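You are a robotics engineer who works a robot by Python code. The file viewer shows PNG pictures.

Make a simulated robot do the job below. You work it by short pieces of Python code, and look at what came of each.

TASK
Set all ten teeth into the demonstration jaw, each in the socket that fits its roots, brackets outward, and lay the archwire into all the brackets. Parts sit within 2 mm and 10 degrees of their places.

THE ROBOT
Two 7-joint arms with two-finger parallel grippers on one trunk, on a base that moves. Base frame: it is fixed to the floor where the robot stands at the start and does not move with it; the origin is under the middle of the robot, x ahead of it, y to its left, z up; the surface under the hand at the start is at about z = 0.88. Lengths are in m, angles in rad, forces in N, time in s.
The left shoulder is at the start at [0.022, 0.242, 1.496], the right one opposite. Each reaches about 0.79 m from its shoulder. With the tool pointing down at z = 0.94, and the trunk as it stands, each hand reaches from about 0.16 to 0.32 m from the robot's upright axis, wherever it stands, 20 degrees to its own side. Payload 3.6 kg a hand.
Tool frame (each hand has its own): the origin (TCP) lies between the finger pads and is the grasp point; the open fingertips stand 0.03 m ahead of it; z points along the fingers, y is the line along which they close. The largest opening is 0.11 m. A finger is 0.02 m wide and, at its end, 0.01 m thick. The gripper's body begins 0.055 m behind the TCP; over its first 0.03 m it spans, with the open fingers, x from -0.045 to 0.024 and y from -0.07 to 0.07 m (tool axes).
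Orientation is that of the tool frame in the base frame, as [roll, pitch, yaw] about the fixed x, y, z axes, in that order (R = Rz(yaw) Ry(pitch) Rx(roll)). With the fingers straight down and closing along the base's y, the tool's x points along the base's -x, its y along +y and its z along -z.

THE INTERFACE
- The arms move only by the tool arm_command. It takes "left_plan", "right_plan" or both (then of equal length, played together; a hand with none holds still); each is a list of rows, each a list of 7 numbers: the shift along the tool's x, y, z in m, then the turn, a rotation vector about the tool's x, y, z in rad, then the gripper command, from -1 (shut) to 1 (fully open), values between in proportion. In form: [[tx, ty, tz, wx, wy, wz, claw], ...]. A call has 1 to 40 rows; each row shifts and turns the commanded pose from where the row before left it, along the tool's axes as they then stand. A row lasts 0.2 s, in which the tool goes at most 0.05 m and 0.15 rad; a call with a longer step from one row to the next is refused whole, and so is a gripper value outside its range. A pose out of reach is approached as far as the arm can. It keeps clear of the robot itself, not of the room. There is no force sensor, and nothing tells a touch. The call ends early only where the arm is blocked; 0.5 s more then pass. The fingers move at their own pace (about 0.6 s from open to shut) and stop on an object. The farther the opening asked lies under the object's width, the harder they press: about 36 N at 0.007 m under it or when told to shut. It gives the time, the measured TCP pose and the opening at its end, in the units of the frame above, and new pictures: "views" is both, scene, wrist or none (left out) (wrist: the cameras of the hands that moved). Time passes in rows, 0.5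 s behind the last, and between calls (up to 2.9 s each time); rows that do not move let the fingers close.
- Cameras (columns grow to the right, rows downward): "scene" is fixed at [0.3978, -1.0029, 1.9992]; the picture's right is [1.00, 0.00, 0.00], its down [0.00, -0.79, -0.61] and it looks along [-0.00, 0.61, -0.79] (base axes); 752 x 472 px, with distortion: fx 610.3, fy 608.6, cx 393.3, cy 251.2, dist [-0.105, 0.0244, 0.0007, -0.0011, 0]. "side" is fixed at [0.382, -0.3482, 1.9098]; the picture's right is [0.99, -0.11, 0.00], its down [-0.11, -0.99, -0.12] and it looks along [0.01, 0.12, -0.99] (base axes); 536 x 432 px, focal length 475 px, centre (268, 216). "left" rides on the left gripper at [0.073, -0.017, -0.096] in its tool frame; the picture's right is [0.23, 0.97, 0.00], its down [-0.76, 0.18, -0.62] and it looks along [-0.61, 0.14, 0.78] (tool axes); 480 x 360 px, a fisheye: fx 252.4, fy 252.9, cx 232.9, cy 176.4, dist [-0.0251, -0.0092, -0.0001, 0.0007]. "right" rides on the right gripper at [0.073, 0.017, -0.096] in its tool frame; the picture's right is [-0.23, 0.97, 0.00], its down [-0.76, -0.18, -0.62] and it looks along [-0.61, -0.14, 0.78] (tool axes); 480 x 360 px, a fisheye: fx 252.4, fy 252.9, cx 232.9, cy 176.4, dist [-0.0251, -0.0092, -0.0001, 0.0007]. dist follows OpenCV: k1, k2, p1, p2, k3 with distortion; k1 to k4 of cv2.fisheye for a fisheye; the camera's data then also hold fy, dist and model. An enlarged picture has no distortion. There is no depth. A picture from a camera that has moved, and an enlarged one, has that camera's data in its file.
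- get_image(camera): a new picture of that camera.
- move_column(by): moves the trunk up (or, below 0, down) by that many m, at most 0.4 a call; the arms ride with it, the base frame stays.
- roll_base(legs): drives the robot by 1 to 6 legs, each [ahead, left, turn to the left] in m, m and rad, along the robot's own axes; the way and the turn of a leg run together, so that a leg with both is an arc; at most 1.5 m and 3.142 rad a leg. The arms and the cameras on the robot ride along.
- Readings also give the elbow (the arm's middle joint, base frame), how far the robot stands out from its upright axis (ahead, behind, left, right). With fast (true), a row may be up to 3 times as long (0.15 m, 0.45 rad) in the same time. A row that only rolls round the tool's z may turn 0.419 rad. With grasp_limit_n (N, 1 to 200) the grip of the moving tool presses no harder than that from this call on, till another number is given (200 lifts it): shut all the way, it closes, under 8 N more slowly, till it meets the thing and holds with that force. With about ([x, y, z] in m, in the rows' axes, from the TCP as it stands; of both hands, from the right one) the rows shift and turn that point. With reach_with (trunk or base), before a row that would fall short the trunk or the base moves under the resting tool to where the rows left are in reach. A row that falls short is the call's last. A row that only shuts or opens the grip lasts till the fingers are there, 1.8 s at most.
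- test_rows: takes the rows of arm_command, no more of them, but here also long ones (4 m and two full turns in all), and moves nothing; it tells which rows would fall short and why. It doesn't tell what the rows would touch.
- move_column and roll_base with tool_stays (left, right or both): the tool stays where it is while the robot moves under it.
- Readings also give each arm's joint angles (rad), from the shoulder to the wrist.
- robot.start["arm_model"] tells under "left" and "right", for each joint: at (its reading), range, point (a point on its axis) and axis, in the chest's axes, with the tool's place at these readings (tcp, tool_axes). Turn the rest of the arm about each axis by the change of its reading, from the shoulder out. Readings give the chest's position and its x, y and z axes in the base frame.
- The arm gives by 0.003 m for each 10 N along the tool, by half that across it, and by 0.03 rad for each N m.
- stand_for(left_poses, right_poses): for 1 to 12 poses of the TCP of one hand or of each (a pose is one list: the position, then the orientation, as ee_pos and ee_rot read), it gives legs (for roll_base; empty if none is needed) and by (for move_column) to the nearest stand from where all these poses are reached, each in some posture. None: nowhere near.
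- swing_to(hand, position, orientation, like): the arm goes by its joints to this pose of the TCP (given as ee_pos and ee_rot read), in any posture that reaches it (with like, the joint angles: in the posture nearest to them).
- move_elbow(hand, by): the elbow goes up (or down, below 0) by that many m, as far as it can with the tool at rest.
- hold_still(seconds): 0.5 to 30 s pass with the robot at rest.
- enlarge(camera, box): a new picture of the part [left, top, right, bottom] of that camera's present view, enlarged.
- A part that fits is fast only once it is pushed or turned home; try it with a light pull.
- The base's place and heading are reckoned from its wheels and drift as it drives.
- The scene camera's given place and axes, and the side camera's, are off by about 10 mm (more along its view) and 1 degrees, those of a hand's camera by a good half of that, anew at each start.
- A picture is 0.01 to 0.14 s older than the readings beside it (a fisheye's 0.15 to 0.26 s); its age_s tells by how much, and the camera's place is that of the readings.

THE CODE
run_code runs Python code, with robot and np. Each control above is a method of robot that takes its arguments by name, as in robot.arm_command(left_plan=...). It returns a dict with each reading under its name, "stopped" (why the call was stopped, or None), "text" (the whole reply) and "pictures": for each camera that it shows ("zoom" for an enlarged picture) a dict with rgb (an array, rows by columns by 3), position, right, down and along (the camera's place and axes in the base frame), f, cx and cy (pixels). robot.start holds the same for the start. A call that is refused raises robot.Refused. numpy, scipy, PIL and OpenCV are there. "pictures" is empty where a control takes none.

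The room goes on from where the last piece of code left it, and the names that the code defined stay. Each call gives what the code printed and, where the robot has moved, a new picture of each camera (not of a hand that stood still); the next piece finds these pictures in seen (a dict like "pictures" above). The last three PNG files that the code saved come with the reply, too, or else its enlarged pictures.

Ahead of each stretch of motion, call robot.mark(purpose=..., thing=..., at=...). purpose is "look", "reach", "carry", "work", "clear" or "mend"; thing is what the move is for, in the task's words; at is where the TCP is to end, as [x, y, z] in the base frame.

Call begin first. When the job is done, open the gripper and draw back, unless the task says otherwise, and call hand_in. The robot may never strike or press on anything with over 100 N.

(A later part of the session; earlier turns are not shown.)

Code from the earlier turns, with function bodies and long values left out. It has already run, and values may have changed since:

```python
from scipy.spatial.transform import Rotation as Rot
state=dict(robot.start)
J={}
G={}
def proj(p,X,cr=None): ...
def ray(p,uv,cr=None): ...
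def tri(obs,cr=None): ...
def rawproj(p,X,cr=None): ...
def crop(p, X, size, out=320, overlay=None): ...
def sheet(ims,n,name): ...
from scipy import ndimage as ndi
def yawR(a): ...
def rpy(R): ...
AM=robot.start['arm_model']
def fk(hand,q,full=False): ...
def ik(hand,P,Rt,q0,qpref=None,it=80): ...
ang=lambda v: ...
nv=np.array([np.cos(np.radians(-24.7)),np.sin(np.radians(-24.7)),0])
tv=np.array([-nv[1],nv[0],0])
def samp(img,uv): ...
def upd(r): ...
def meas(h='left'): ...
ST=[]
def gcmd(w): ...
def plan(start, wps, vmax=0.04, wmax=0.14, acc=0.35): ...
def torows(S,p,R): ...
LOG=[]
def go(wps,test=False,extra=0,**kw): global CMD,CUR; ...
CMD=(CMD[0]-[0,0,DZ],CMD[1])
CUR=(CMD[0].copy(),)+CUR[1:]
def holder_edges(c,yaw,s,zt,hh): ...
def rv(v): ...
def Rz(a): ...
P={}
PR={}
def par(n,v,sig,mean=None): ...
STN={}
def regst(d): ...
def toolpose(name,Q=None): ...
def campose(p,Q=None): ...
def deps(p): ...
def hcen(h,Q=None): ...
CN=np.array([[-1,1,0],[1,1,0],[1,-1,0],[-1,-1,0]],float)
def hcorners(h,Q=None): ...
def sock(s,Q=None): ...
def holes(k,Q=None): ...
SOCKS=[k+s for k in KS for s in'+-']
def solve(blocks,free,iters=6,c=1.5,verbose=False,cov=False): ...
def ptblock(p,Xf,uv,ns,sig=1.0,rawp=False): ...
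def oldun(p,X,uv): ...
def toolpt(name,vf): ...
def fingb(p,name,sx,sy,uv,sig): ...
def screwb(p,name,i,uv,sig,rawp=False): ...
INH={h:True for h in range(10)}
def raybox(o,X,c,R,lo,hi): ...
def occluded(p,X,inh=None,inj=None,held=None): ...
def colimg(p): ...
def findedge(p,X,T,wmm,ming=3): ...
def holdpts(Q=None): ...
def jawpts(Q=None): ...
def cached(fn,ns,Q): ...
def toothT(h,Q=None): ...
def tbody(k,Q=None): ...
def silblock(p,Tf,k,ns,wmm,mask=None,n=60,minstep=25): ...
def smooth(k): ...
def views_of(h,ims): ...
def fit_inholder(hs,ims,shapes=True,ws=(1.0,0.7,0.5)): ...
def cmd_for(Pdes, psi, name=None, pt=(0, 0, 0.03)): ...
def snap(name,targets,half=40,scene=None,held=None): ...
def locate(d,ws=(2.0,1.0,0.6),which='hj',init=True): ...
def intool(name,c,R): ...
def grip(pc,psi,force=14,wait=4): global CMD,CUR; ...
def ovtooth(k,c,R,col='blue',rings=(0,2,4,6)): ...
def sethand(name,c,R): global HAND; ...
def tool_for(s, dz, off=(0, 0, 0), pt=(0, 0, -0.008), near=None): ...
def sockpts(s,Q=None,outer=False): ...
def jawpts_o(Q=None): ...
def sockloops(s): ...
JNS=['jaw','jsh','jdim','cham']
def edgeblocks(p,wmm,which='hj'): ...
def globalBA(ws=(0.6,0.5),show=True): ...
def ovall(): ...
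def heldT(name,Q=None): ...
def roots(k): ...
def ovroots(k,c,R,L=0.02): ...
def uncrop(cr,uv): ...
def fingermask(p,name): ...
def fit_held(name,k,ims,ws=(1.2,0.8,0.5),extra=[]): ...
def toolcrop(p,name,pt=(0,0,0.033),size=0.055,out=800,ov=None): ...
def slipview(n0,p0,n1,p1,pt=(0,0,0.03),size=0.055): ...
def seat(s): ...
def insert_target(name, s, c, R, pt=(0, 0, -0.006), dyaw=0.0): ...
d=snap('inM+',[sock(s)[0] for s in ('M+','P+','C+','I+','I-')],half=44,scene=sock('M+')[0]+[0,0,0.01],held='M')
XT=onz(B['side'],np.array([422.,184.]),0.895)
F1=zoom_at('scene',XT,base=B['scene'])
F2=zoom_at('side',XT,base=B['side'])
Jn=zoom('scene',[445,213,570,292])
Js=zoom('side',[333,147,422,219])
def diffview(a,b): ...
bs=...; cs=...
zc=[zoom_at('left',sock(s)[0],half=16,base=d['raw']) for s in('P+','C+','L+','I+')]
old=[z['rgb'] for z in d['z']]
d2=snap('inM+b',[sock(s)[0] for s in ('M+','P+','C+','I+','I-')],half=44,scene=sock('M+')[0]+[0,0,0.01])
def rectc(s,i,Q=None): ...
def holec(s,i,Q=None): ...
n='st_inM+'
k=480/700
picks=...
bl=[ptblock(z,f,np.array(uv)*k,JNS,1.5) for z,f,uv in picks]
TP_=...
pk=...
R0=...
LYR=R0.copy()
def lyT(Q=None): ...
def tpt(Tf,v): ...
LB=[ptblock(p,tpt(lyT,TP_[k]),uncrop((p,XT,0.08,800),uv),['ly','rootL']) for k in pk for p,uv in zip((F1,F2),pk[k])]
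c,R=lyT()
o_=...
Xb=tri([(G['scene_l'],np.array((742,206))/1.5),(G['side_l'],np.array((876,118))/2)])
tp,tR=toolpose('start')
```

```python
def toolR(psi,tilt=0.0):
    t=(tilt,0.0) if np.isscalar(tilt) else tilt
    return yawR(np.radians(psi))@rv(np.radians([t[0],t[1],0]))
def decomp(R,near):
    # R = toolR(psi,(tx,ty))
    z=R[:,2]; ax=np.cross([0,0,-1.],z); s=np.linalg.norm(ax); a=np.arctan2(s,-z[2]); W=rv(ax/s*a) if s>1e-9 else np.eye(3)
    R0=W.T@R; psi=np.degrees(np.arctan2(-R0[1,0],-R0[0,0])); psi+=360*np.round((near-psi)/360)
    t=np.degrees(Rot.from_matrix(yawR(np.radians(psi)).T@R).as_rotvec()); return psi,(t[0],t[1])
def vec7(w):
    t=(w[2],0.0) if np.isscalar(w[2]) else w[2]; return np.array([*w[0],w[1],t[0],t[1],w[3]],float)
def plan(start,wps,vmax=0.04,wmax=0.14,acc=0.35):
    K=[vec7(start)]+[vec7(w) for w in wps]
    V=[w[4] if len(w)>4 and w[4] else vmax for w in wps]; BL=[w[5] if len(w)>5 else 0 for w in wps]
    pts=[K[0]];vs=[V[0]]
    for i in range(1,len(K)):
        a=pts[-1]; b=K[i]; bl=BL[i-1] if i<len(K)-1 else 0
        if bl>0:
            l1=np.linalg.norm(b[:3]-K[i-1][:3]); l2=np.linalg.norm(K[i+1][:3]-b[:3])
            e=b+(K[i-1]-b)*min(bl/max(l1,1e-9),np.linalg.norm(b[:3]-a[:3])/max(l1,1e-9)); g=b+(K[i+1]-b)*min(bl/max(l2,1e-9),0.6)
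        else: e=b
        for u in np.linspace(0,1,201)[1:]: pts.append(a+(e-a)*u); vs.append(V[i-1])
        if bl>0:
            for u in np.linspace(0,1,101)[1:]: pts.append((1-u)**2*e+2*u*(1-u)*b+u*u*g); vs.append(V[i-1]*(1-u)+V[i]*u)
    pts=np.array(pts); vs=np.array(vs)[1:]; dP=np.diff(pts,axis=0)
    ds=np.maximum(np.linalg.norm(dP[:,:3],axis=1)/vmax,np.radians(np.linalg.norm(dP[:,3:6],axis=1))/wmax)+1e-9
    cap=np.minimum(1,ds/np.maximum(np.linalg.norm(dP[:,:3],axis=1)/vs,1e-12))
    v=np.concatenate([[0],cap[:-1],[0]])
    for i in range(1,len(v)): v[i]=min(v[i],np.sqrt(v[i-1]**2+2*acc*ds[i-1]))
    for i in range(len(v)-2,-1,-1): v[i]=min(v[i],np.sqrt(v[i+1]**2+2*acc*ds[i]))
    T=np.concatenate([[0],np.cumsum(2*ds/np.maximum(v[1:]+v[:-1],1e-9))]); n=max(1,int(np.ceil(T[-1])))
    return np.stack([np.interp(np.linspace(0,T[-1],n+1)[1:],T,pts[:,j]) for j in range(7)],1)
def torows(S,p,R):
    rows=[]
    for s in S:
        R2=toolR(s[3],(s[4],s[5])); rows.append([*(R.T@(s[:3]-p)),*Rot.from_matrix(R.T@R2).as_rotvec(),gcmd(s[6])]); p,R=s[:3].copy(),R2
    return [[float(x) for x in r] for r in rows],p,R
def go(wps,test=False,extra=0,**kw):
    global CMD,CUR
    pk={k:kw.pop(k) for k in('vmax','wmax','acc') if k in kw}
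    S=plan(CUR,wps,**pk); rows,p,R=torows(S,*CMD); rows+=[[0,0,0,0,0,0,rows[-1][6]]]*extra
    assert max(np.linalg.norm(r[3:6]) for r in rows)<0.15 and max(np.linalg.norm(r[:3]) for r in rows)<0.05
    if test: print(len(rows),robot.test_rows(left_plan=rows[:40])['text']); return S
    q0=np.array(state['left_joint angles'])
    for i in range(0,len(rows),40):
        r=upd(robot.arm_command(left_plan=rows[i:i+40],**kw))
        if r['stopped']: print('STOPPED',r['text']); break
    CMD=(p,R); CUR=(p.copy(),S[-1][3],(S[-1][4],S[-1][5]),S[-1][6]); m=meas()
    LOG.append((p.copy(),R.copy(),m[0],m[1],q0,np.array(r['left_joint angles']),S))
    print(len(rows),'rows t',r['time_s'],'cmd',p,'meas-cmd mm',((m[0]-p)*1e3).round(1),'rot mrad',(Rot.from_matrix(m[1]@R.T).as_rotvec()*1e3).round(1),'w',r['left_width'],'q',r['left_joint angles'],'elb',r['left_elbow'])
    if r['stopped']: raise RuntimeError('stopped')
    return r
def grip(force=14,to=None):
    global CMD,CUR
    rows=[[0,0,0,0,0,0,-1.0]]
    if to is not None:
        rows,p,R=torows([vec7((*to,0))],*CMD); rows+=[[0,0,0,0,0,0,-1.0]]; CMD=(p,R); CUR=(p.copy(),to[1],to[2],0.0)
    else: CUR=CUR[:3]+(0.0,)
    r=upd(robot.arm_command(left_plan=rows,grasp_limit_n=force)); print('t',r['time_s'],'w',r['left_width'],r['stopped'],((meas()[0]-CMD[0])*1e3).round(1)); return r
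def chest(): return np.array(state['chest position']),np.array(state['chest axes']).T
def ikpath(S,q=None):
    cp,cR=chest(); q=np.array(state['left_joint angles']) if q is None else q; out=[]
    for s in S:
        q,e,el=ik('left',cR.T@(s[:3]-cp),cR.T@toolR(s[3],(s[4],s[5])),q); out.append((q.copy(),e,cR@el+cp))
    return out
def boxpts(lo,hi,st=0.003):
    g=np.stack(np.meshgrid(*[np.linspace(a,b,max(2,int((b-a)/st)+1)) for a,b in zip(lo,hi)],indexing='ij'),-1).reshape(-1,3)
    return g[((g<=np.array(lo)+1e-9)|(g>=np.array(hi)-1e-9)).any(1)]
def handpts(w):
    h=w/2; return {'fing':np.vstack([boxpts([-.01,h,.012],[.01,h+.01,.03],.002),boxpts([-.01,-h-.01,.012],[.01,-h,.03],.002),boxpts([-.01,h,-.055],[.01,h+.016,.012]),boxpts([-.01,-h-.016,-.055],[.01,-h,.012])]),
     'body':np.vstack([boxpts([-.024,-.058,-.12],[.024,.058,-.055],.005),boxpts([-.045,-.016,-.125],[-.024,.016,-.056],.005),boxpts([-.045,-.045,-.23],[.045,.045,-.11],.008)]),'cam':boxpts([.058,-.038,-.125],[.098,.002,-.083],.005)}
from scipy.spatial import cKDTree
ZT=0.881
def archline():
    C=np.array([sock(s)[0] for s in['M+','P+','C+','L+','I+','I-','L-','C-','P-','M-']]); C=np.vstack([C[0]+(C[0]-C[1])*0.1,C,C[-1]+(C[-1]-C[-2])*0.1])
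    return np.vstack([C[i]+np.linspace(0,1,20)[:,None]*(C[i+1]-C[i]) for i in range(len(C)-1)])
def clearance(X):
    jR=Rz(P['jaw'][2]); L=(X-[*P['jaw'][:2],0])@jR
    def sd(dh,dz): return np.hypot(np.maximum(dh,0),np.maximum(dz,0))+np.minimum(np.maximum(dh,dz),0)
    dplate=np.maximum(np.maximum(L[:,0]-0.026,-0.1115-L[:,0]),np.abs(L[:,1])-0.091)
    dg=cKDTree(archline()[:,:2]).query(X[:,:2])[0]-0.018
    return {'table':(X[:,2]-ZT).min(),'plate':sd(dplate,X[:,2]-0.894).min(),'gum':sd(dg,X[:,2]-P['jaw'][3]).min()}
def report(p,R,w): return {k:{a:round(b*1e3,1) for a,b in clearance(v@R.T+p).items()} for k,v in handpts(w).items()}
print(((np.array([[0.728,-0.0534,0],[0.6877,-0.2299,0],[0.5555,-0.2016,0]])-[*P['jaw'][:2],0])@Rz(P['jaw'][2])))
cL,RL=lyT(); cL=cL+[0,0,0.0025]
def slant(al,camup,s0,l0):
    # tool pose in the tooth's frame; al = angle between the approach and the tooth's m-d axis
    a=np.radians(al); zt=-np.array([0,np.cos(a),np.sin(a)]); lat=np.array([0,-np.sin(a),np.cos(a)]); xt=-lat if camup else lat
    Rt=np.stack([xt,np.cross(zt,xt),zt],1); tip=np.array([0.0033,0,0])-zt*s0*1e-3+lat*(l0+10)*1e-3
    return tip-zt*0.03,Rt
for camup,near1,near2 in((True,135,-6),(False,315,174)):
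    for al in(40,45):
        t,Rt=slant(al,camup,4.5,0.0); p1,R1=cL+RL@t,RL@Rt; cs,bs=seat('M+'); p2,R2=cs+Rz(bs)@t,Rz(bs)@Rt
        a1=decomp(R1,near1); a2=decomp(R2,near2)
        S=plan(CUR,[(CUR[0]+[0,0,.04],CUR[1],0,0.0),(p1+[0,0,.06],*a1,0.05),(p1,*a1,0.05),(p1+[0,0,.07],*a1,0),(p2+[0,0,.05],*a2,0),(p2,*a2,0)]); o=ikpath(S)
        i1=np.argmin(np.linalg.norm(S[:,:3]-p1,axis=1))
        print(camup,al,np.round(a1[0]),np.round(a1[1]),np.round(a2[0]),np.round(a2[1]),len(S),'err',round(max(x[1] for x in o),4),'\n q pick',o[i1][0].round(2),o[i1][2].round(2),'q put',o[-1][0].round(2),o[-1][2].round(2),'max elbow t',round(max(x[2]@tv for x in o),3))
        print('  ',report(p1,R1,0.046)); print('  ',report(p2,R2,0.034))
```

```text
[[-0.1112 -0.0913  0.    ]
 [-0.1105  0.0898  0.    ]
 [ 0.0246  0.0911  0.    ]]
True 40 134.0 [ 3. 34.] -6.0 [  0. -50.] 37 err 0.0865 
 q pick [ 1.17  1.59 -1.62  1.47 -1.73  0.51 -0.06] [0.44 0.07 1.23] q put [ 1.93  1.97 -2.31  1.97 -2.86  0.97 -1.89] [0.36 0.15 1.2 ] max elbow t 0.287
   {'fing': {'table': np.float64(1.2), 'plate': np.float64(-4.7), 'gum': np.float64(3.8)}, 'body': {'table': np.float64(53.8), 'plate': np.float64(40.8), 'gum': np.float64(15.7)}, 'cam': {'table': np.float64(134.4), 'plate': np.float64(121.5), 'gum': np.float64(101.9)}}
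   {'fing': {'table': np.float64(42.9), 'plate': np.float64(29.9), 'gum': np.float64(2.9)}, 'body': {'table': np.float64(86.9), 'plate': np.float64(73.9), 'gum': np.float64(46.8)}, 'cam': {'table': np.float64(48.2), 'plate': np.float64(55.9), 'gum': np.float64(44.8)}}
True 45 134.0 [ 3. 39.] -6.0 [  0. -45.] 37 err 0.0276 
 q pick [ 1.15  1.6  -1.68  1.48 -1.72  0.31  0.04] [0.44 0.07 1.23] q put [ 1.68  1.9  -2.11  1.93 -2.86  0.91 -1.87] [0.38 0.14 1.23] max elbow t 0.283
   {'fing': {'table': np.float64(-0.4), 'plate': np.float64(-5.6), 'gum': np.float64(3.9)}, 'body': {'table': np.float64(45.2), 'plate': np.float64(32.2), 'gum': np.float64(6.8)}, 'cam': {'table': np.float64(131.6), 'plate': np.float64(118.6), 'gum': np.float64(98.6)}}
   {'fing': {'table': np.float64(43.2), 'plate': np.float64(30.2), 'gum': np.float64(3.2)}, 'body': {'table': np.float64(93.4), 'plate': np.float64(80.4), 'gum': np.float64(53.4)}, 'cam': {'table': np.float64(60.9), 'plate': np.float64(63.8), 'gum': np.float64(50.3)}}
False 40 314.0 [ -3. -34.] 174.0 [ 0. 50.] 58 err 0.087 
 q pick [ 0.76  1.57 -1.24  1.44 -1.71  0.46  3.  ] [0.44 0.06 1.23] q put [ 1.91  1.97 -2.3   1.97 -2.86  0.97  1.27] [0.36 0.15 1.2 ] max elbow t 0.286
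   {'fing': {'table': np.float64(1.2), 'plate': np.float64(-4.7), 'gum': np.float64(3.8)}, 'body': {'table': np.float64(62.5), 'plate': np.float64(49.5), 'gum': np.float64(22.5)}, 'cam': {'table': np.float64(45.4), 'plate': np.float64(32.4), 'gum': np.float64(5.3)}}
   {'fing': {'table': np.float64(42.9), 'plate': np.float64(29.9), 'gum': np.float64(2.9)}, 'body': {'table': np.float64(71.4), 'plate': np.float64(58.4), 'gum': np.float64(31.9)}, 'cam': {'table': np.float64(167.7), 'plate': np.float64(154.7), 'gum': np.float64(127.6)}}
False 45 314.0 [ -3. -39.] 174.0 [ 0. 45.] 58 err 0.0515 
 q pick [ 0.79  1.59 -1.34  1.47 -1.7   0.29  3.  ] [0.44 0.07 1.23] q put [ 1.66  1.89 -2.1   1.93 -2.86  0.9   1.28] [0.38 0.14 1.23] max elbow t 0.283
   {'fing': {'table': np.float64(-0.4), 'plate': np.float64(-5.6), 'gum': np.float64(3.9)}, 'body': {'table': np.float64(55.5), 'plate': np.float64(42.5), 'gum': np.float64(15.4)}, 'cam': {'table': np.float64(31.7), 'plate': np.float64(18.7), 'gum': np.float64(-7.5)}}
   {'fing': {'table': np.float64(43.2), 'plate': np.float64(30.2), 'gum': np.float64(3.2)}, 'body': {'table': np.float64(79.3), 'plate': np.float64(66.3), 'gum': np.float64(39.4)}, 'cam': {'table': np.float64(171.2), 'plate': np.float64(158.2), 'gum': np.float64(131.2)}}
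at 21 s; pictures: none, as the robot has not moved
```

```python
def report(p,R,w): return {k:{a:float(round(b*1e3,1)) for a,b in clearance(v@R.T+p).items()} for k,v in handpts(w).items()}
def slant(al,camup,ds,dl):
    # pad placed relative to the bracket face's centre (m=0,z=10.3): tips go ds mm past it, pad centre dl mm toward the crown's top
    a=np.radians(al); zt=-np.array([0,np.cos(a),np.sin(a)]); lat=np.array([0,-np.sin(a),np.cos(a)]); xt=-lat if camup else lat
    Rt=np.stack([xt,np.cross(zt,xt),zt],1); tip=np.array([0.0033,0,0.0103])+zt*ds*1e-3+lat*dl*1e-3
    return tip-zt*0.03,Rt
cs,bs=seat('M+')
for al in(30,35,40,45):
    for ds,dl in((4,0),(4,-3),(5,-4),(4,-5)):
        t,Rt=slant(al,True,ds,dl); p1,R1=cL+RL@t,RL@Rt; p2,R2=cs+Rz(bs)@t,Rz(bs)@Rt
        r1=report(p1,R1,0.041); r2=report(p2,R2,0.034); print(al,ds,dl,r1['fing'],r1['body']['gum'],'| seat',r2['fing']['gum'],r2['cam'])
rng=np.random.default_rng(0); cp,cR=chest(); lim=np.array(AM['left']['range'])
for al in(35,45):
    t,Rt=slant(al,True,4,-3); p2,R2=cs+Rz(bs)@t,Rz(bs)@Rt; sols=[]
    for i in range(150):
        q,e,el=ik('left',cR.T@(p2-cp),cR.T@R2,lim[:,0]+(lim[:,1]-lim[:,0])*rng.random(7))
        if e<1e-4 and q[2]<0 and q[0]>0: sols.append((q,cR@el+cp))
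    sols.sort(key=lambda s:(np.sign(s[0][5]),s[1][2])); print(al)
    for q,el in sols[::max(1,len(sols)//14)]: print('  ',q.round(2),el.round(2),round(el@tv,2))
```

```text
30 4 0 {'table': 2.2, 'plate': -1.7, 'gum': 7.6} 30.7 | seat -0.4 {'table': 20.0, 'plate': 38.4, 'gum': 32.0}
30 4 -3 {'table': 3.4, 'plate': 0.3, 'gum': 8.7} 32.6 | seat -3.0 {'table': 17.4, 'plate': 38.5, 'gum': 32.2}
30 5 -4 {'table': 2.9, 'plate': 1.1, 'gum': 9.2} 32.5 | seat -4.3 {'table': 16.0, 'plate': 37.5, 'gum': 31.4}
30 4 -5 {'table': 4.2, 'plate': 1.8, 'gum': 9.6} 33.9 | seat -4.6 {'table': 15.6, 'plate': 38.4, 'gum': 32.6}
35 4 0 {'table': 1.5, 'plate': -2.0, 'gum': 6.6} 23.3 | seat -0.2 {'table': 32.6, 'plate': 46.0, 'gum': 37.1}
35 4 -3 {'table': 3.0, 'plate': 0.1, 'gum': 7.4} 25.2 | seat -2.6 {'table': 30.1, 'plate': 46.0, 'gum': 37.2}
35 5 -4 {'table': 2.6, 'plate': 0.4, 'gum': 7.7} 25.2 | seat -4.0 {'table': 28.7, 'plate': 45.0, 'gum': 36.1}
35 4 -5 {'table': 4.0, 'plate': 1.6, 'gum': 8.2} 26.6 | seat -4.3 {'table': 28.5, 'plate': 46.0, 'gum': 37.1}
40 4 0 {'table': 1.0, 'plate': -2.1, 'gum': 6.3} 15.7 | seat 0.1 {'table': 45.3, 'plate': 54.1, 'gum': 42.9}
40 4 -3 {'table': 2.7, 'plate': -0.4, 'gum': 6.6} 17.8 | seat -2.2 {'table': 43.0, 'plate': 54.0, 'gum': 42.9}
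40 5 -4 {'table': 2.4, 'plate': 0.2, 'gum': 6.8} 17.9 | seat -3.6 {'table': 41.6, 'plate': 53.1, 'gum': 41.9}
40 4 -5 {'table': 3.8, 'plate': 0.8, 'gum': 6.9} 19.2 | seat -3.8 {'table': 41.5, 'plate': 54.1, 'gum': 42.9}
45 4 0 {'table': 0.5, 'plate': -3.0, 'gum': 6.3} 8.0 | seat 0.4 {'table': 58.1, 'plate': 62.5, 'gum': 49.1}
45 4 -3 {'table': 2.4, 'plate': -1.1, 'gum': 6.3} 10.2 | seat -1.7 {'table': 56.0, 'plate': 62.5, 'gum': 49.1}
45 5 -4 {'table': 2.2, 'plate': 0.1, 'gum': 6.3} 10.4 | seat -3.1 {'table': 54.6, 'plate': 61.5, 'gum': 48.2}
45 4 -5 {'table': 3.6, 'plate': 0.2, 'gum': 6.3} 11.8 | seat -3.1 {'table': 54.6, 'plate': 62.5, 'gum': 49.1}
35
   [ 2.71  2.57 -2.44  1.96  0.54 -1.11  0.96] [0.26 0.1  1.02] 0.2
   [ 2.71  2.57 -2.44  1.96  0.54 -1.11  0.96] [0.26 0.1  1.02] 0.2
   [ 2.71  2.57 -2.44  1.96  0.54 -1.11  0.96] [0.26 0.1  1.02] 0.2
   [ 2.71  2.57 -2.44  1.96  0.54 -1.11  0.96] [0.26 0.1  1.02] 0.2
   [ 2.71  2.57 -2.44  1.96  0.54 -1.11  0.96] [0.26 0.1  1.02] 0.2
   [ 2.63  2.49 -2.47  1.96  0.52 -1.09  1.08] [0.27 0.11 1.04] 0.22
   [ 2.6   2.46 -2.48  1.96  0.51 -1.07  1.13] [0.28 0.12 1.05] 0.22
   [ 2.15  2.08 -2.49  1.96  0.36 -0.97  1.75] [0.34 0.15 1.16] 0.28
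   [ 1.98  1.98 -2.43  1.96  0.31 -0.96  1.92] [0.36 0.15 1.19] 0.28
   [ 1.93  1.96 -2.4   1.96  0.3  -0.96  1.97] [0.36 0.15 1.2 ] 0.28
   [ 1.83  1.92 -2.35  1.96  0.28 -0.95  2.04] [0.37 0.14 1.21] 0.28
   [ 1.78  1.91 -2.32  1.96  0.27 -0.95  2.08] [0.37 0.14 1.22] 0.28
   [ 1.42  1.83 -2.07  1.96  0.23 -0.95  2.27] [0.39 0.13 1.25] 0.28
   [ 1.18  1.81 -1.89  1.96  0.21 -0.96  2.36] [0.4  0.12 1.26] 0.27
   [ 0.43  1.8  -1.28  1.96  0.15 -0.97  2.61] [0.42 0.09 1.29] 0.26
   [ 0.27  1.82 -1.16  1.96  0.14 -0.98  2.67] [0.43 0.08 1.3 ] 0.25
   [ 0.17  1.83 -1.08  1.96  0.13 -0.98  2.71] [0.43 0.07 1.3 ] 0.25
   [ 0.13  1.83 -1.05  1.96  0.13 -0.99  2.73] [0.43 0.07 1.3 ] 0.24
   [ 1.34  1.82 -2.01  1.96  2.86  0.95 -1.35] [0.39 0.12 1.25] 0.28
   [ 0.4   1.81 -1.26  1.96  2.77  0.97 -1.04] [0.42 0.09 1.29] 0.25
   [ 0.35  1.81 -1.22  1.96  2.77  0.98 -1.02] [0.42 0.08 1.29] 0.25
45
   [ 2.85  2.57 -2.38  1.93  0.8  -1.42  0.87] [0.28 0.07 1.01] 0.18
   [ 2.8   2.53 -2.4   1.93  0.8  -1.4   0.91] [0.28 0.08 1.02] 0.19
   [ 2.6   2.35 -2.45  1.93  0.8  -1.26  1.13] [0.3  0.12 1.07] 0.24
   [ 2.48  2.25 -2.45  1.93  0.79 -1.19  1.23] [0.32 0.14 1.1 ] 0.26
   [ 2.45  2.23 -2.45  1.93  0.79 -1.17  1.27] [0.32 0.14 1.11] 0.26
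   [ 1.68  1.89 -2.13  1.93  0.65 -0.9   1.78] [0.38 0.14 1.23] 0.28
   [ 1.15  1.83 -1.75  1.93  0.56 -0.83  2.  ] [0.4  0.12 1.27] 0.27
   [ 0.99  1.83 -1.63  1.93  0.53 -0.81  2.06] [0.4  0.11 1.28] 0.27
   [ 0.94  1.83 -1.58  1.93  0.52 -0.81  2.08] [0.4  0.11 1.28] 0.27
   [ 0.71  1.83 -1.41  1.93  0.48 -0.79  2.16] [0.41 0.1  1.29] 0.26
   [ 0.71  1.83 -1.41  1.93  0.48 -0.78  2.16] [0.41 0.1  1.29] 0.26
   [ 0.47  1.85 -1.23  1.93  0.43 -0.76  2.27] [0.42 0.09 1.3 ] 0.26
   [ 0.41  1.85 -1.18  1.93  0.42 -0.76  2.3 ] [0.42 0.09 1.31] 0.25
   [ 0.32  1.87 -1.12  1.93  0.39 -0.75  2.35] [0.42 0.08 1.31] 0.25
   [ 0.1   1.9  -0.97  1.93  0.33 -0.73  2.48] [0.43 0.06 1.32] 0.24
   [ 0.06  1.91 -0.95  1.93  0.32 -0.73  2.51] [0.43 0.06 1.33] 0.24
at 21 s; pictures: none, as the robot has not moved
```

```python
def chest_at(dz,shift=(0,0),dturn=0):
    cp,cR=chest(); b=-dz*0.45; hd=np.array([cR[0,0],cR[1,0],0]); hd/=np.linalg.norm(hd)
    ax=np.array([-0.0518,-0.1995,0]); W=Rz(dturn)
    return W@(cp+[0,0,dz]+hd*0.36*b-ax)+ax+[*shift,0],W@cR@rv([0,b,0])
def family(p,R,cp,cR,n=60,br=1):
    sols=[]
    for i in range(n):
        q0=np.array([rng.uniform(0.5,2.7),rng.uniform(1.3,2.4),rng.uniform(-2.4,-1.2),1.7,-2.3 if br>0 else 0.5,br*1.0,rng.uniform(-2.8,2.8)])
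        q,e,el=ik('left',cR.T@(p-cp),cR.T@R,q0,it=60)
        if e<1e-4 and q[5]*br>0 and (q[4]<0 or br<0): sols.append((q,cR@el+cp))
    sols.sort(key=lambda s:s[1][2]); return sols
for al in(35,42):
  t,Rt=slant(al,True,4,-5); p2,R2=cs+Rz(bs)@t,Rz(bs)@Rt
  for dz,sh in((-0.08,(0,0)),(-0.15,(0,0)),(-0.22,(0,0)),(0,(-0.1,0)),(-0.08,(-0.08,-0.03))):
    s_=family(p2,R2,*chest_at(dz,sh),n=30); print(al,dz,sh,len(s_))
    for q,el in s_[::max(1,len(s_)//3)]: print('    ',q.round(2),el.round(2),round(el@tv,2))
for camup in(True,False):
    t,Rt=slant(35,camup,4,-5); p1,R1=cL+RL@t,RL@Rt
    for br in(1,-1):
        s_=family(p1,R1,*chest(),n=25,br=br); print('pick',camup,br)
        for q,el in s_[::max(1,len(s_)//3)]: print('    ',q.round(2),el.round(2),round(el@tv,2))
```

```text
35 -0.08 (0, 0) 0
35 -0.15 (0, 0) 7
     [ 1.87  2.19 -1.79  2.21 -2.86  1.16 -2.3 ] [0.32 0.16 1.07] 0.28
     [ 1.69  2.17 -1.7   2.21 -2.86  1.08 -2.16] [0.32 0.16 1.1 ] 0.28
     [ 1.62  2.16 -1.67  2.21 -2.86  1.05 -2.11] [0.32 0.16 1.11] 0.28
     [ 1.58  2.16 -1.65  2.21 -2.86  1.04 -2.08] [0.32 0.16 1.12] 0.28
35 -0.22 (0, 0) 15
     [ 2.13  2.21 -1.63  2.23 -2.74  1.46 -2.69] [0.32 0.15 0.96] 0.27
     [ 1.69  2.22 -1.43  2.23 -2.62  1.2  -2.39] [0.31 0.16 1.04] 0.28
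     [ 1.03  2.34 -1.19  2.23 -2.6   0.79 -1.83] [0.31 0.13 1.16] 0.24
35 0 (-0.1, 0) 0
35 -0.08 (-0.08, -0.03) 7
     [ 2.22  2.08 -2.18  1.78 -2.83  0.9  -2.39] [0.27 0.11 1.09] 0.21
     [ 1.99  2.01 -2.08  1.78 -2.83  0.82 -2.2 ] [0.28 0.11 1.12] 0.22
     [ 1.9   1.99 -2.04  1.78 -2.84  0.79 -2.13] [0.28 0.11 1.13] 0.22
     [ 1.73  1.96 -1.95  1.78 -2.86  0.75 -2.01] [0.29 0.11 1.15] 0.22
42 -0.08 (0, 0) 5
     [ 1.8   2.07 -1.94  2.09 -2.86  1.07 -2.17] [0.34 0.16 1.14] 0.29
     [ 1.54  2.04 -1.79  2.09 -2.86  0.98 -2.  ] [0.35 0.15 1.18] 0.28
     [ 1.53  2.04 -1.79  2.09 -2.86  0.98 -2.  ] [0.35 0.15 1.18] 0.28
     [ 1.49  2.03 -1.77  2.09 -2.86  0.97 -1.97] [0.35 0.15 1.18] 0.28
     [ 1.45  2.03 -1.74  2.09 -2.86  0.96 -1.94] [0.35 0.15 1.19] 0.28
42 -0.15 (0, 0) 16
     [ 2.06  2.17 -1.81  2.16 -2.74  1.36 -2.59] [0.33 0.15 1.04] 0.28
     [ 1.7   2.14 -1.63  2.16 -2.66  1.17 -2.35] [0.33 0.16 1.1 ] 0.28
     [ 0.91  2.2  -1.25  2.16 -2.63  0.78 -1.77] [0.35 0.12 1.22] 0.25
     [ 0.46  2.33 -1.09  2.16 -2.86  0.56 -1.19] [0.36 0.06 1.28] 0.2
42 -0.22 (0, 0) 19
     [ 2.28  2.15 -1.65  2.16 -2.73  1.7  -2.9 ] [0.34 0.14 0.95] 0.27
     [ 1.67  2.18 -1.35  2.16 -2.47  1.31 -2.54] [0.33 0.15 1.04] 0.28
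     [ 1.14  2.29 -1.14  2.16 -2.31  0.92 -2.2 ] [0.31 0.13 1.14] 0.25
     [ 0.5   2.55 -1.05  2.16 -2.49  0.37 -1.38] [0.32 0.03 1.26] 0.16
42 0 (-0.1, 0) 16
     [ 2.2   1.74 -2.57  1.51 -2.76  0.69 -1.98] [0.31 0.1  1.21] 0.22
     [ 1.69  1.67 -2.17  1.51 -2.78  0.63 -1.8 ] [0.32 0.09 1.23] 0.22
     [ 0.93  1.65 -1.49  1.51 -2.81  0.59 -1.67] [0.33 0.08 1.24] 0.21
     [ 0.4   1.66 -1.01  1.51 -2.83  0.57 -1.56] [0.34 0.07 1.25] 0.21
42 -0.08 (-0.08, -0.03) 16
     [ 2.35  2.07 -2.18  1.73 -2.69  1.08 -2.67] [0.28 0.1  1.07] 0.21
     [ 1.68  1.93 -1.85  1.73 -2.59  0.81 -2.26] [0.3  0.1  1.16] 0.22
     [ 1.17  1.91 -1.53  1.73 -2.59  0.66 -1.98] [0.31 0.09 1.2 ] 0.21
     [ 0.45  1.98 -1.11  1.73 -2.76  0.46 -1.42] [0.33 0.05 1.26] 0.18
pick True 1
     [ 0.76  1.52 -1.15  1.38 -1.76  0.67 -0.15] [0.45 0.05 1.22] 0.23
     [ 1.14  1.52 -1.56  1.38 -1.73  0.64 -0.15] [0.45 0.05 1.22] 0.23
     [ 1.63  1.51 -2.08  1.38 -1.68  0.61 -0.14] [0.45 0.05 1.23] 0.23
     [ 2.06  1.48 -2.57  1.38 -1.61  0.55 -0.13] [0.45 0.04 1.24] 0.23
pick True -1
     [ 0.37  1.5  -0.73  1.38  1.7  -0.71 -2.94] [0.44 0.06 1.21] 0.24
     [ 1.4   1.52 -1.83  1.38  1.76 -0.63 -2.96] [0.45 0.05 1.23] 0.23
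     [ 1.81  1.51 -2.28  1.38  1.78 -0.59 -2.97] [0.45 0.05 1.23] 0.23
pick False 1
     [ 0.96  1.52 -1.37  1.38 -1.74  0.65  2.99] [0.45 0.05 1.22] 0.23
     [ 1.1   1.52 -1.52  1.38 -1.73  0.64  3.  ] [0.45 0.05 1.22] 0.23
     [ 1.42  1.52 -1.86  1.38 -1.7   0.62  3.  ] [0.45 0.05 1.23] 0.23
pick False -1
     [ 0.82  1.52 -1.22  1.38  1.73 -0.66  0.19] [0.45 0.05 1.22] 0.23
     [ 1.27  1.52 -1.7   1.38  1.75 -0.63  0.18] [0.45 0.05 1.22] 0.23
     [ 1.55  1.52 -1.99  1.38  1.76 -0.61  0.18] [0.45 0.05 1.23] 0.23
at 21 s; pictures: none, as the robot has not moved
```

```python
t,Rt=slant(32,False,4,-4.5); p1,R1=cL+RL@t,RL@Rt; p2,R2=cs+Rz(bs)@t,Rz(bs)@Rt
print(report(p1,R1,0.041),report(p2+[0,0,.005],R2,0.034))
a1=decomp(R1,-45); a2=decomp(R2,-186); print(a1,a2)
pre=p1-R1[:,2]*0.05+[0,0,0.075]; up=CUR[0]+[0,0,0.085]; print(pre,up)
cp,cR=chest()
qa,e,_=ik('left',cR.T@(up-cp),cR.T@CMD[1],state['left_joint angles'])
qb,e2,_=ik('left',cR.T@(pre-cp),cR.T@R1,[qa[0],1.55,qa[2],1.45,1.75,-0.65,0.18]); print(qa,qb,e,e2)
hp=np.vstack(list(handpts(0.041).values()))
for u in np.linspace(0,1,9):
    p_,R_,pts,_=fk('left',qa+(qb-qa)*u,True); X=hp@(cR@R_).T+cR@p_+cp; print(round(u,2),(cR@p_+cp).round(3),'min z',X[:,2].min().round(3),'max t',(X@tv).max().round(3),'max n',(X@nv).max().round(3))
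S=plan((pre,*a1,0.04),[(p1,*a1,0.04),(p1+[0,0,.08],*a1,0),(p2+[0,0,.06],*a2,0),(p2,*a2,0)]); o=ikpath(S,qb); print(max(x[1] for x in o),o[-1][0],o[-1][2],max(x[2]@tv for x in o))
q=o[-1][0]; cur=(p2,*a2,0)
for s_,h in [('M-',7),('P-',2),('C-',9),('L-',5),('I-',3),('I+',0),('L+',6),('C+',8),('P+',1)]:
    for X,b in((hcen(h),np.degrees(P[f't{h}'][5])),(sock(s_)[0],np.degrees(sock(s_)[1]))):
        w=(X+[0,0,0.04],b-270,0,0); o=ikpath(plan(cur,[w]),q); q=o[-1][0]; cur=w; print(s_,round(b-270),round(max(x[1] for x in o),4),q.round(2),o[-1][2].round(2))
```

```text
{'fing': {'table': 3.9, 'plate': 1.3, 'gum': 8.8}, 'body': {'table': 72.6, 'plate': 59.6, 'gum': 32.6}, 'cam': {'table': 66.4, 'plate': 53.4, 'gum': 26.4}} {'fing': {'table': 40.9, 'plate': 27.9, 'gum': 0.9}, 'body': {'table': 56.8, 'plate': 43.8, 'gum': 19.2}, 'cam': {'table': 158.5, 'plate': 145.5, 'gum': 118.4}}
(np.float64(-46.020734983741775), (np.float64(-3.045558830184353), np.float64(-25.97471386440932))) (np.float64(-185.60057501188948), (np.float64(1.0822512381239934e-14), np.float64(58.00000000000001)))
[ 0.7039 -0.1513  1.0376] [ 0.6826 -0.0769  1.0419]
[ 1.3311  1.6262 -1.2999  1.3366 -2.1117  1.8252 -1.5765] [ 1.2715  1.6958 -1.3433  1.5781  1.848  -1.1135  0.3466] 2.792347045413988e-07 2.2406148910205872e-06
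0.0 [ 0.683 -0.077  1.042] min z 1.012 max t 0.273 max n 0.722
0.12 [ 0.681 -0.158  1.056] min z 1.024 max t 0.282 max n 0.745
0.25 [ 0.689 -0.224  1.1  ] min z 1.068 max t 0.279 max n 0.768
0.38 [ 0.716 -0.257  1.157] min z 1.123 max t 0.266 max n 0.798
0.5 [ 0.757 -0.251  1.195] min z 1.141 max t 0.271 max n 0.829
0.62 [ 0.795 -0.219  1.193] min z 1.141 max t 0.268 max n 0.848
0.75 [ 0.806 -0.181  1.149] min z 1.107 max t 0.273 max n 0.848
0.88 [ 0.775 -0.157  1.087] min z 1.047 max t 0.247 max n 0.811
1.0 [ 0.704 -0.151  1.038] min z 1.005 max t 0.24 max n 0.735
9.686509514676181e-06 [ 1.16    1.7865 -1.9101  1.9605  0.1203 -1.0172 -0.6671] [0.4027 0.1139 1.2559] 0.28076082068704167
M- -103 0.0 [ 1.42  0.74 -1.54  1.67  1.9  -1.74  0.62] [ 0.47 -0.19  1.18]
M- -20 0.0 [ 1.38  1.41 -1.54  1.39  2.03 -1.57  1.04] [0.47 0.02 1.22]
P- -89 0.0 [ 1.35  1.25 -1.58  2.17  1.8  -1.64  0.82] [ 0.48 -0.03  1.2 ]
P- -29 0.0 [ 1.37  1.48 -1.54  1.54  2.01 -1.55  0.95] [0.46 0.04 1.23]
C- -90 0.0 [ 1.44  0.5  -1.55  1.45  1.92 -1.75  0.86] [ 0.44 -0.25  1.18]
C- -43 0.0 [ 1.34  1.54 -1.53  1.64  1.99 -1.53  0.74] [0.45 0.05 1.23]
L- -115 0.0 [ 1.38  0.97 -1.52  1.83  1.88 -1.72  0.33] [ 0.48 -0.12  1.19]
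L- -69 0.0 [ 1.3   1.61 -1.51  1.72  1.97 -1.5   0.27] [0.44 0.07 1.24]
I- -122 0.0 [ 1.33  1.19 -1.5   1.94  1.86 -1.66  0.07] [ 0.48 -0.05  1.2 ]
I- -93 0.0 [ 1.27  1.67 -1.51  1.74  1.97 -1.46 -0.18] [0.43 0.08 1.25]
I+ -102 0.0 [ 1.25  1.49 -1.52  2.22  1.77 -1.55  0.36] [0.45 0.04 1.22]
I+ -113 0.0 [ 1.27  1.71 -1.53  1.72  1.99 -1.43 -0.61] [0.42 0.09 1.25]
L+ -123 0.0 [ 1.38  0.76 -1.54  1.9   1.87 -1.78  0.49] [ 0.47 -0.18  1.17]
L+ -136 0.0 [ 1.21  1.73 -1.49  1.66  2.01 -1.41 -1.11] [0.42 0.1  1.26]
C+ -115 0.0 [ 1.39  0.52 -1.52  1.68  1.89 -1.82  0.65] [ 0.44 -0.25  1.17]
C+ -163 0.0 [ 1.13  1.71 -1.42  1.56  2.05 -1.41 -1.66] [0.42 0.09 1.26]
P+ -135 0.0 [ 1.16  1.39 -1.35  1.97  1.86 -1.61 -0.34] [0.46 0.02 1.21]
P+ -177 0.0 [ 1.12  1.65 -1.38  1.44  2.08 -1.44 -1.96] [0.43 0.08 1.25]
at 21 s; pictures: none, as the robot has not moved
```

```python
t,Rt=slant(35,False,4,-4.5); p1,R1=cL+RL@t,RL@Rt; a1=decomp(R1,-45)
pre=p1-R1[:,2]*0.05+[0,0,0.06]
qb,e2,_=ik('left',cR.T@(pre-cp),cR.T@R1,qb); print(pre,qb)
robot.mark(purpose='mend',thing='fallen molar tooth',at=p1.round(4).tolist())
go([(CUR[0]+[0,0,0.075],CUR[1],0,0.043,0.03)])
r=upd(robot.swing_to(hand='left',position=pre.tolist(),orientation=rpy(R1),like=qb.tolist())); print(r['text'])
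CMD=(pre.copy(),R1.copy()); CUR=(pre.copy(),*a1,0.043)
print((meas()[0]-pre)*1e3,Rot.from_matrix(meas()[1]@R1.T).as_rotvec()*1e3)
```

```text
[ 0.7014 -0.1487  1.021 ] [ 1.2472  1.7224 -1.4016  1.6098  1.7948 -0.9518  0.3101]
5 rows t 22.5 cmd [ 0.6826 -0.0769  1.0319] meas-cmd mm [-0.7 -2.   0.6] rot mrad [-2.2 -2.4 -4.3] w 0.0431 q [1.293, 1.627, -1.292, 1.344, -2.084, 1.782, -1.553] elb [0.4334, 0.0737, 1.2468]
time_s: 27.4
left_ee_pos: [0.7028, -0.149, 1.0193]
left_ee_rot: [3.08, 0.505, 2.316]
left_width: 0.0431
left_joint angles: [1.093, 1.735, -1.272, 1.613, 1.81, -0.92, 0.297]
left_elbow: [0.4206, 0.0943, 1.2628]
right_ee_pos: [-0.1755, -0.6608, 0.9642]
right_ee_rot: [-3.141, 0.0, 2.207]
right_width: 0.1098
right_joint angles: [-0.447, 2.286, -0.185, 2.349, 1.66, -0.66, 1.134]
right_elbow: [-0.3275, -0.6365, 1.3994]
trunk travel left (down, up): [-0.36, 0.403]
robot x, y, heading: [-0.0517, -0.1995, -0.934]
stands out: [0.431, 0.307, 0.689, 0.559]
chest position: [-0.0297, -0.2317, 1.2438]
chest axes: [[0.5904, -0.8008, -0.1007], [0.8049, 0.5934, -0.0001], [0.0598, -0.081, 0.9949]]
[ 1.3958 -0.2977 -1.706 ] [ 2.006  -1.5972 -4.392 ]
at 27 s; pictures: scene, left, side
```

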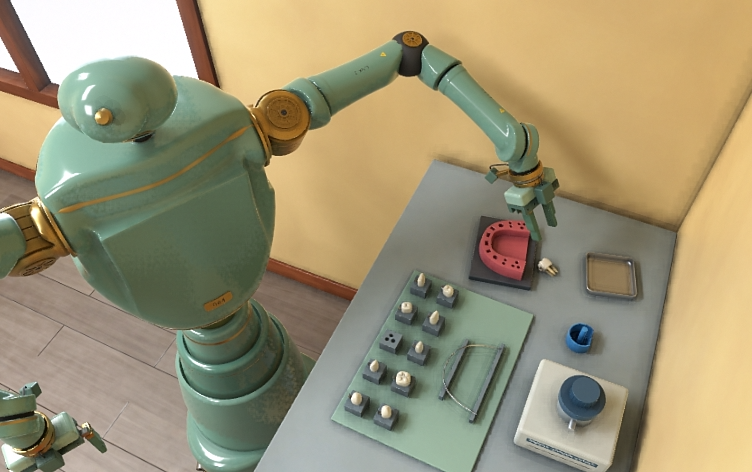

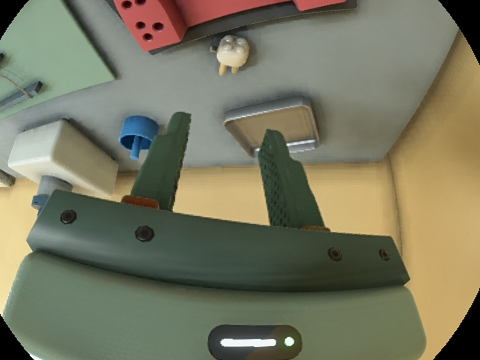

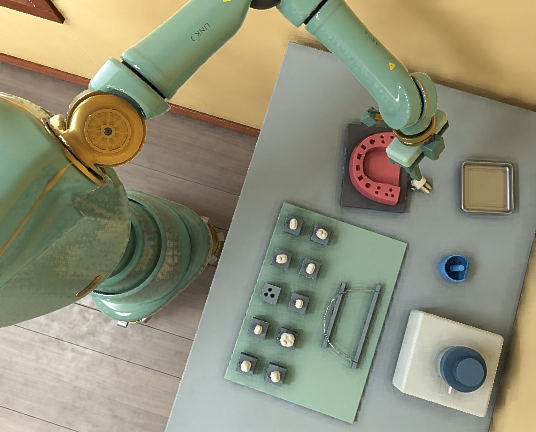

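```python
def coarse(d,rng_=2.7,st=0.3,which='hj'):
    n='st_'+d['name']; g=np.arange(-rng_,rng_+.01,st)*1e-3; Gd=np.stack(np.meshgrid(g,g,g,indexing='ij'),-1).reshape(-1,3); sc=np.zeros(len(Gd)); tot=0
    for p in d['z']:
        if p['f']<450: continue
        for key,fn in(('h',holdpts),('j',jawpts)):
            if key not in which: continue
            X,T=fn(P); o,R=campose(p); dep=((X-o)@R)[:,2]; uv=proj(p,X); Hh,W=p['rgb'].shape[:2]
            i=np.where((dep>0.01)&(uv[:,0]>20)&(uv[:,0]<W-20)&(uv[:,1]>20)&(uv[:,1]<Hh-20))[0]
            if len(i): i=i[~occluded(p,X[i],p.get('inh'),p.get('inj'))]
            if len(i)<4: continue
            X,T,uv=X[i],T[i],uv[i]; t=proj(p,X+T*1e-4)-uv; t/=np.linalg.norm(t,axis=1,keepdims=True); nn=np.stack([t[:,1],-t[:,0]],1)
            Jn=np.stack([((proj(p,X-e*1e-4)-uv)*nn).sum(1)/1e-4 for e in np.eye(3)],1)
            s=np.arange(-70,70.1,0.5); pos=uv[:,None]+s[None,:,None]*nn[:,None]; ch=[ndi.gaussian_filter1d(samp(c,pos),3,axis=1,order=1)*2 for c in colimg(p)]
            if key=='j':
                out=np.cross([0,0,1.],T); sg=np.sign(((proj(p,X+out*1e-4)-uv)*nn).sum(1)); pr=np.maximum(ch[0]*sg[:,None],0)
            else: pr=np.sqrt(sum(c**2 for c in ch))
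            pr=np.sqrt(pr/(pr.max(1,keepdims=True)+2)); k=np.clip(np.round((Gd@Jn.T+70)*2).astype(int),0,len(s)-1)
            sc+=pr[np.arange(len(X))[None,:],k].sum(1); tot+=len(X)
    if tot==0: print('no landmarks'); return
    sc=sc/tot-0.003*(Gd**2).sum(1)*1e6/3; j=sc.argmax(); P[n][:3]+=Gd[j]; return Gd[j]*1e3,sc[j],tot
def locate(d,ws=(0.7,0.5,0.4),which='hj',quiet=False):
    n='st_'+d['name']; P[n]=PR[n][0].copy(); c_=coarse(d,which=which)
    for wmm in ws:
        bl=[b for p in d['z'] if p['f']>450 for b in edgeblocks(p,wmm,which)]
        if not bl: print('no edges'); return
        solve(bl+d.get('xb',[]),[n],iters=4,verbose=wmm==ws[-1] and not quiet)
    d['eb']=bl; tp,tR=toolpose(d['name']); cp,cR=d['cmd']
    if not quiet: print(d['name'],'coarse',np.round(c_[0],1),round(c_[1],2),c_[2],'vis-read',((P[n]-PR[n][0])*1e3).round(1),'act-cmd',((tp-cp)*1e3).round(1),(Rot.from_matrix(tR@cR.T).as_rotvec()*1e3).round(1))
for n in('atT4','gripT4','hoverM+','inM+'): locate(STN[n])
d=snap('preLy',[cL,sock('M-')[0],sock('P-')[0]],half=26,scene=cL+[0,0,0.05]); locate(d)
c,R=lyT(); 
def ovmolar(c,R): return ovtooth('M',c,R)+[(np.array([[v[0]*1e-3,v[1]*1e-3,0],[v[0]*1e-3,v[1]*1e-3,-P['rootL'][0]]])@R.T+c,'blue') for v in[TP_[k] for k in('rl','ru','rd')]]
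o_=ovmolar(c,R)+[(l,'cyan') for s in SOCKS for l in sockloops(s)]
XL=c.copy(); sheet([crop(d['z'][0],XL,0.06,800,o_),crop(d['z'][1],sock('M-')[0],0.06,800,o_)],2,'a.png')
```

```text
n 117 med 0.31 p90 1.26
atT4 coarse [-0.   1.2  0.6] 0.74 117 vis-read [-0.2  1.1  0.6  0.3 -0.3  0. ] act-cmd [-0.9 -0.2  0.8] [ 1.3  2.3 -4. ]
n 114 med 0.33 p90 1.27
gripT4 coarse [ 1.2  1.2 -0. ] 0.74 117 vis-read [ 1.2  1.   0.1  0.8 -0.4 -1. ] act-cmd [-0.3 -0.7  0.8] [2.  3.4 2.8]
n 300 med 0.13 p90 0.31
hoverM+ coarse [ 0.6 -0.3  0.6] 0.88 159 vis-read [ 0.5 -0.3  0.5  0.2  0.1  0.1] act-cmd [-0.6 -1.6 -0.7] [ 2.5 -0.9 -1.8]
n 382 med 0.17 p90 0.61
inM+ coarse [-0.6 -1.2  0.9] 0.81 217 vis-read [-0.3 -1.4  0.9 -2.4  0.5  0.5] act-cmd [-1.2 -2.7  0.3] [-1.1 -2.  -6. ]
n 128 med 0.32 p90 0.65
preLy coarse [-0.9  0.3  0.6] 0.83 66 vis-read [-0.9  0.3  0.6  0.2 -0.1 -0.1] act-cmd [-0.7  0.4 -1.5] [ 2.1 -1.7 -4.4]
at 27 s; pictures: a.png
```

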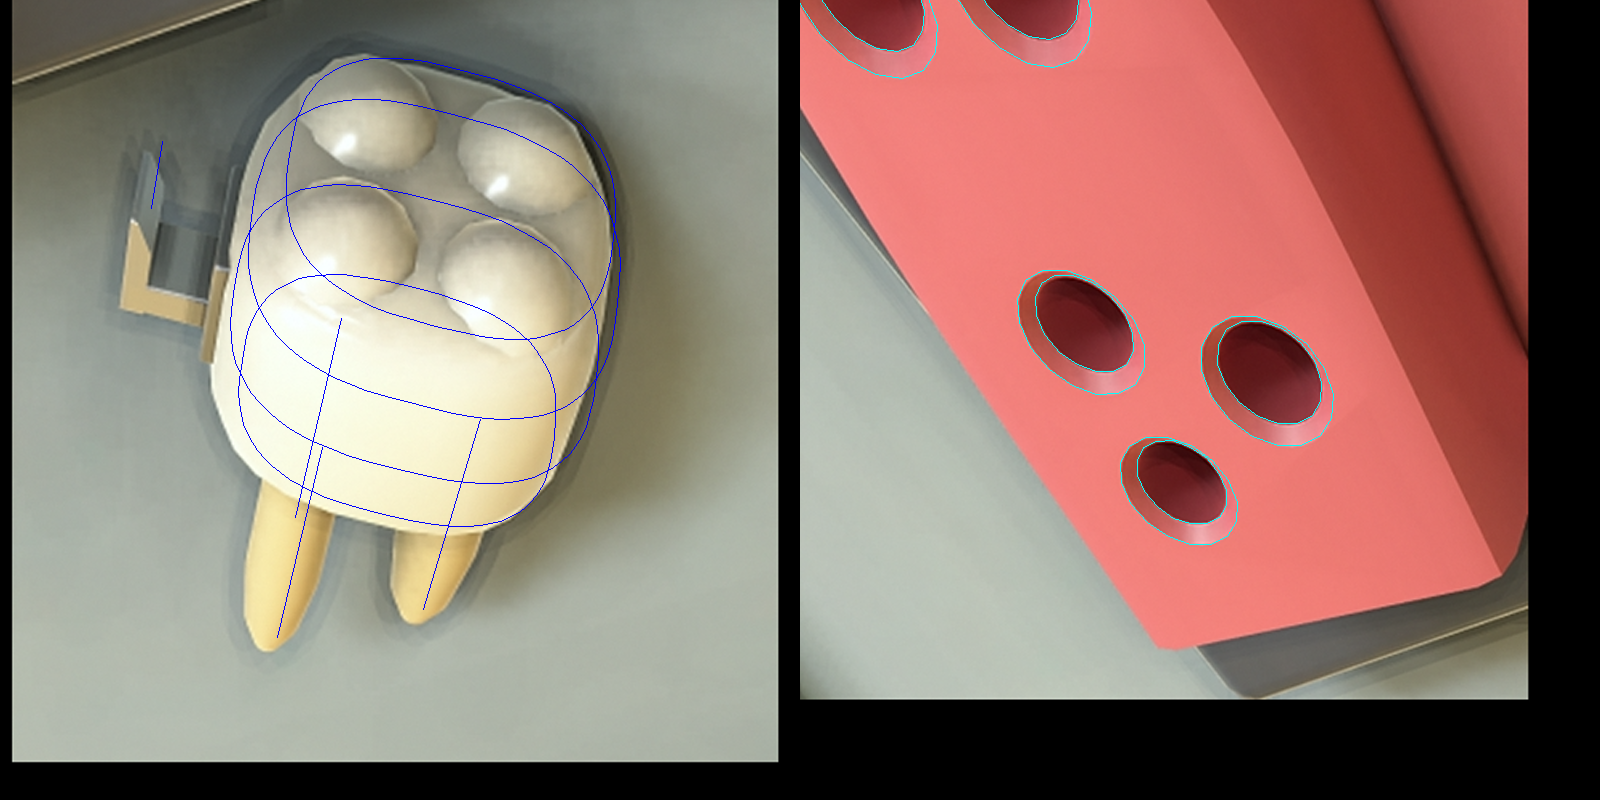

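```python
ST[-2]['z']+=zc
for z in zc: z['inh']=dict(INH); z['inj']={}
globalBA((0.5,0.4),show=False)
for k in('hc','scene','side','hold','jaw','jsh','jdim','cham','fing'): print(k,P[k])
TP_['lt2']=(20.1,-3,14.3)
z0=d['z'][0]; 
# picks were made before the refit: convert with the crop's own geometry
P_now={k:v.copy() for k,v in P.items()}
locate(d,quiet=True)
LB2=[ptblock(z0,tpt(lyT,TP_[k]),uncrop((z0,XL,0.06,800),uv),['ly','rootL'],3) for k,uv in{'ru':(267,645),'rl':(415,617),'lt':(130,221),'lb':(121,308),'pt':(216,269),'lt2':(145,153)}.items()]
solve(LB+LB2,['ly','rootL'],iters=8,c=5,verbose=True)
for wmm in(1.0,0.6,0.5):
    sb=[silblock(p,lyT,'M',['ly'],wmm) for p in(F1,F2,z0)]; solve(LB+LB2+sb,['ly','rootL'],iters=4,verbose=True)
cL,RL=lyT(); print(cL,P['rootL'],'\n',RL,'lowest',(tbody('M')@RL.T+cL)[:,2].min(),[tpt(lyT,TP_[k])(P)[2] for k in('rl','rd')])
o_=ovmolar(cL,RL); sheet([crop(z0,XL,0.06,600,o_),crop(F1,XT,0.08,600,o_),crop(F2,XT,0.08,600,o_)],3,'a.png')
t,Rt=slant(35,False,4,-4.5); p1,R1=cL+RL@t,RL@Rt; print(report(p1,R1,0.041),decomp(R1,-45))
```

```text
n 4828 med 0.19 p90 0.81
n 4811 med 0.18 p90 0.78
hc [ 0.0719 -0.0165 -0.0994 -0.007   0.0219  0.0137]
scene [ 0.0113 -0.0002  0.0207  0.0099 -0.0153 -0.0085]
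side [-0.0027 -0.0097  0.0137  0.0041  0.0037 -0.0145]
hold [ 0.4489 -0.2358 -0.4276  0.0748  0.0619  0.0358  0.9108  0.023 ]
jaw [ 0.5999 -0.1177  2.9206  0.921 ]
jsh [-0.      0.0124  0.1749 -0.0074  0.0336  0.5783 -0.0243  0.0473  1.0472 -0.0458  0.0551  1.2923 -0.0718  0.0569  1.4468]
jdim [0.0037 0.0058 0.0047 0.0038 0.0053 0.0052 0.0033 0.0057 0.006  0.0033 0.0037]
cham [0.001  0.0011]
fing [0.0097 0.0009 0.0298]
n 36 med 0.85 p90 1.54
n 128 med 0.65 p90 2.36
n 111 med 0.46 p90 1.54
n 113 med 0.45 p90 1.45
[ 0.7358 -0.1746  0.8902] [0.0217] 
 [[-0.7008  0.0599 -0.7108]
 [-0.7111 -0.1384  0.6894]
 [-0.0571  0.9886  0.1396]] lowest 0.8789405138740283 [np.float64(0.8875741378805112), np.float64(0.8809896957337309)]
{'fing': {'table': 2.7, 'plate': 0.4, 'gum': 6.8}, 'body': {'table': 70.4, 'plate': 57.4, 'gum': 30.5}, 'cam': {'table': 63.0, 'plate': 50.0, 'gum': 23.0}} (np.float64(-45.36815472504293), (np.float64(-3.3965706375496083), np.float64(-26.93075357876561)))
at 27 s; pictures: a.png
```

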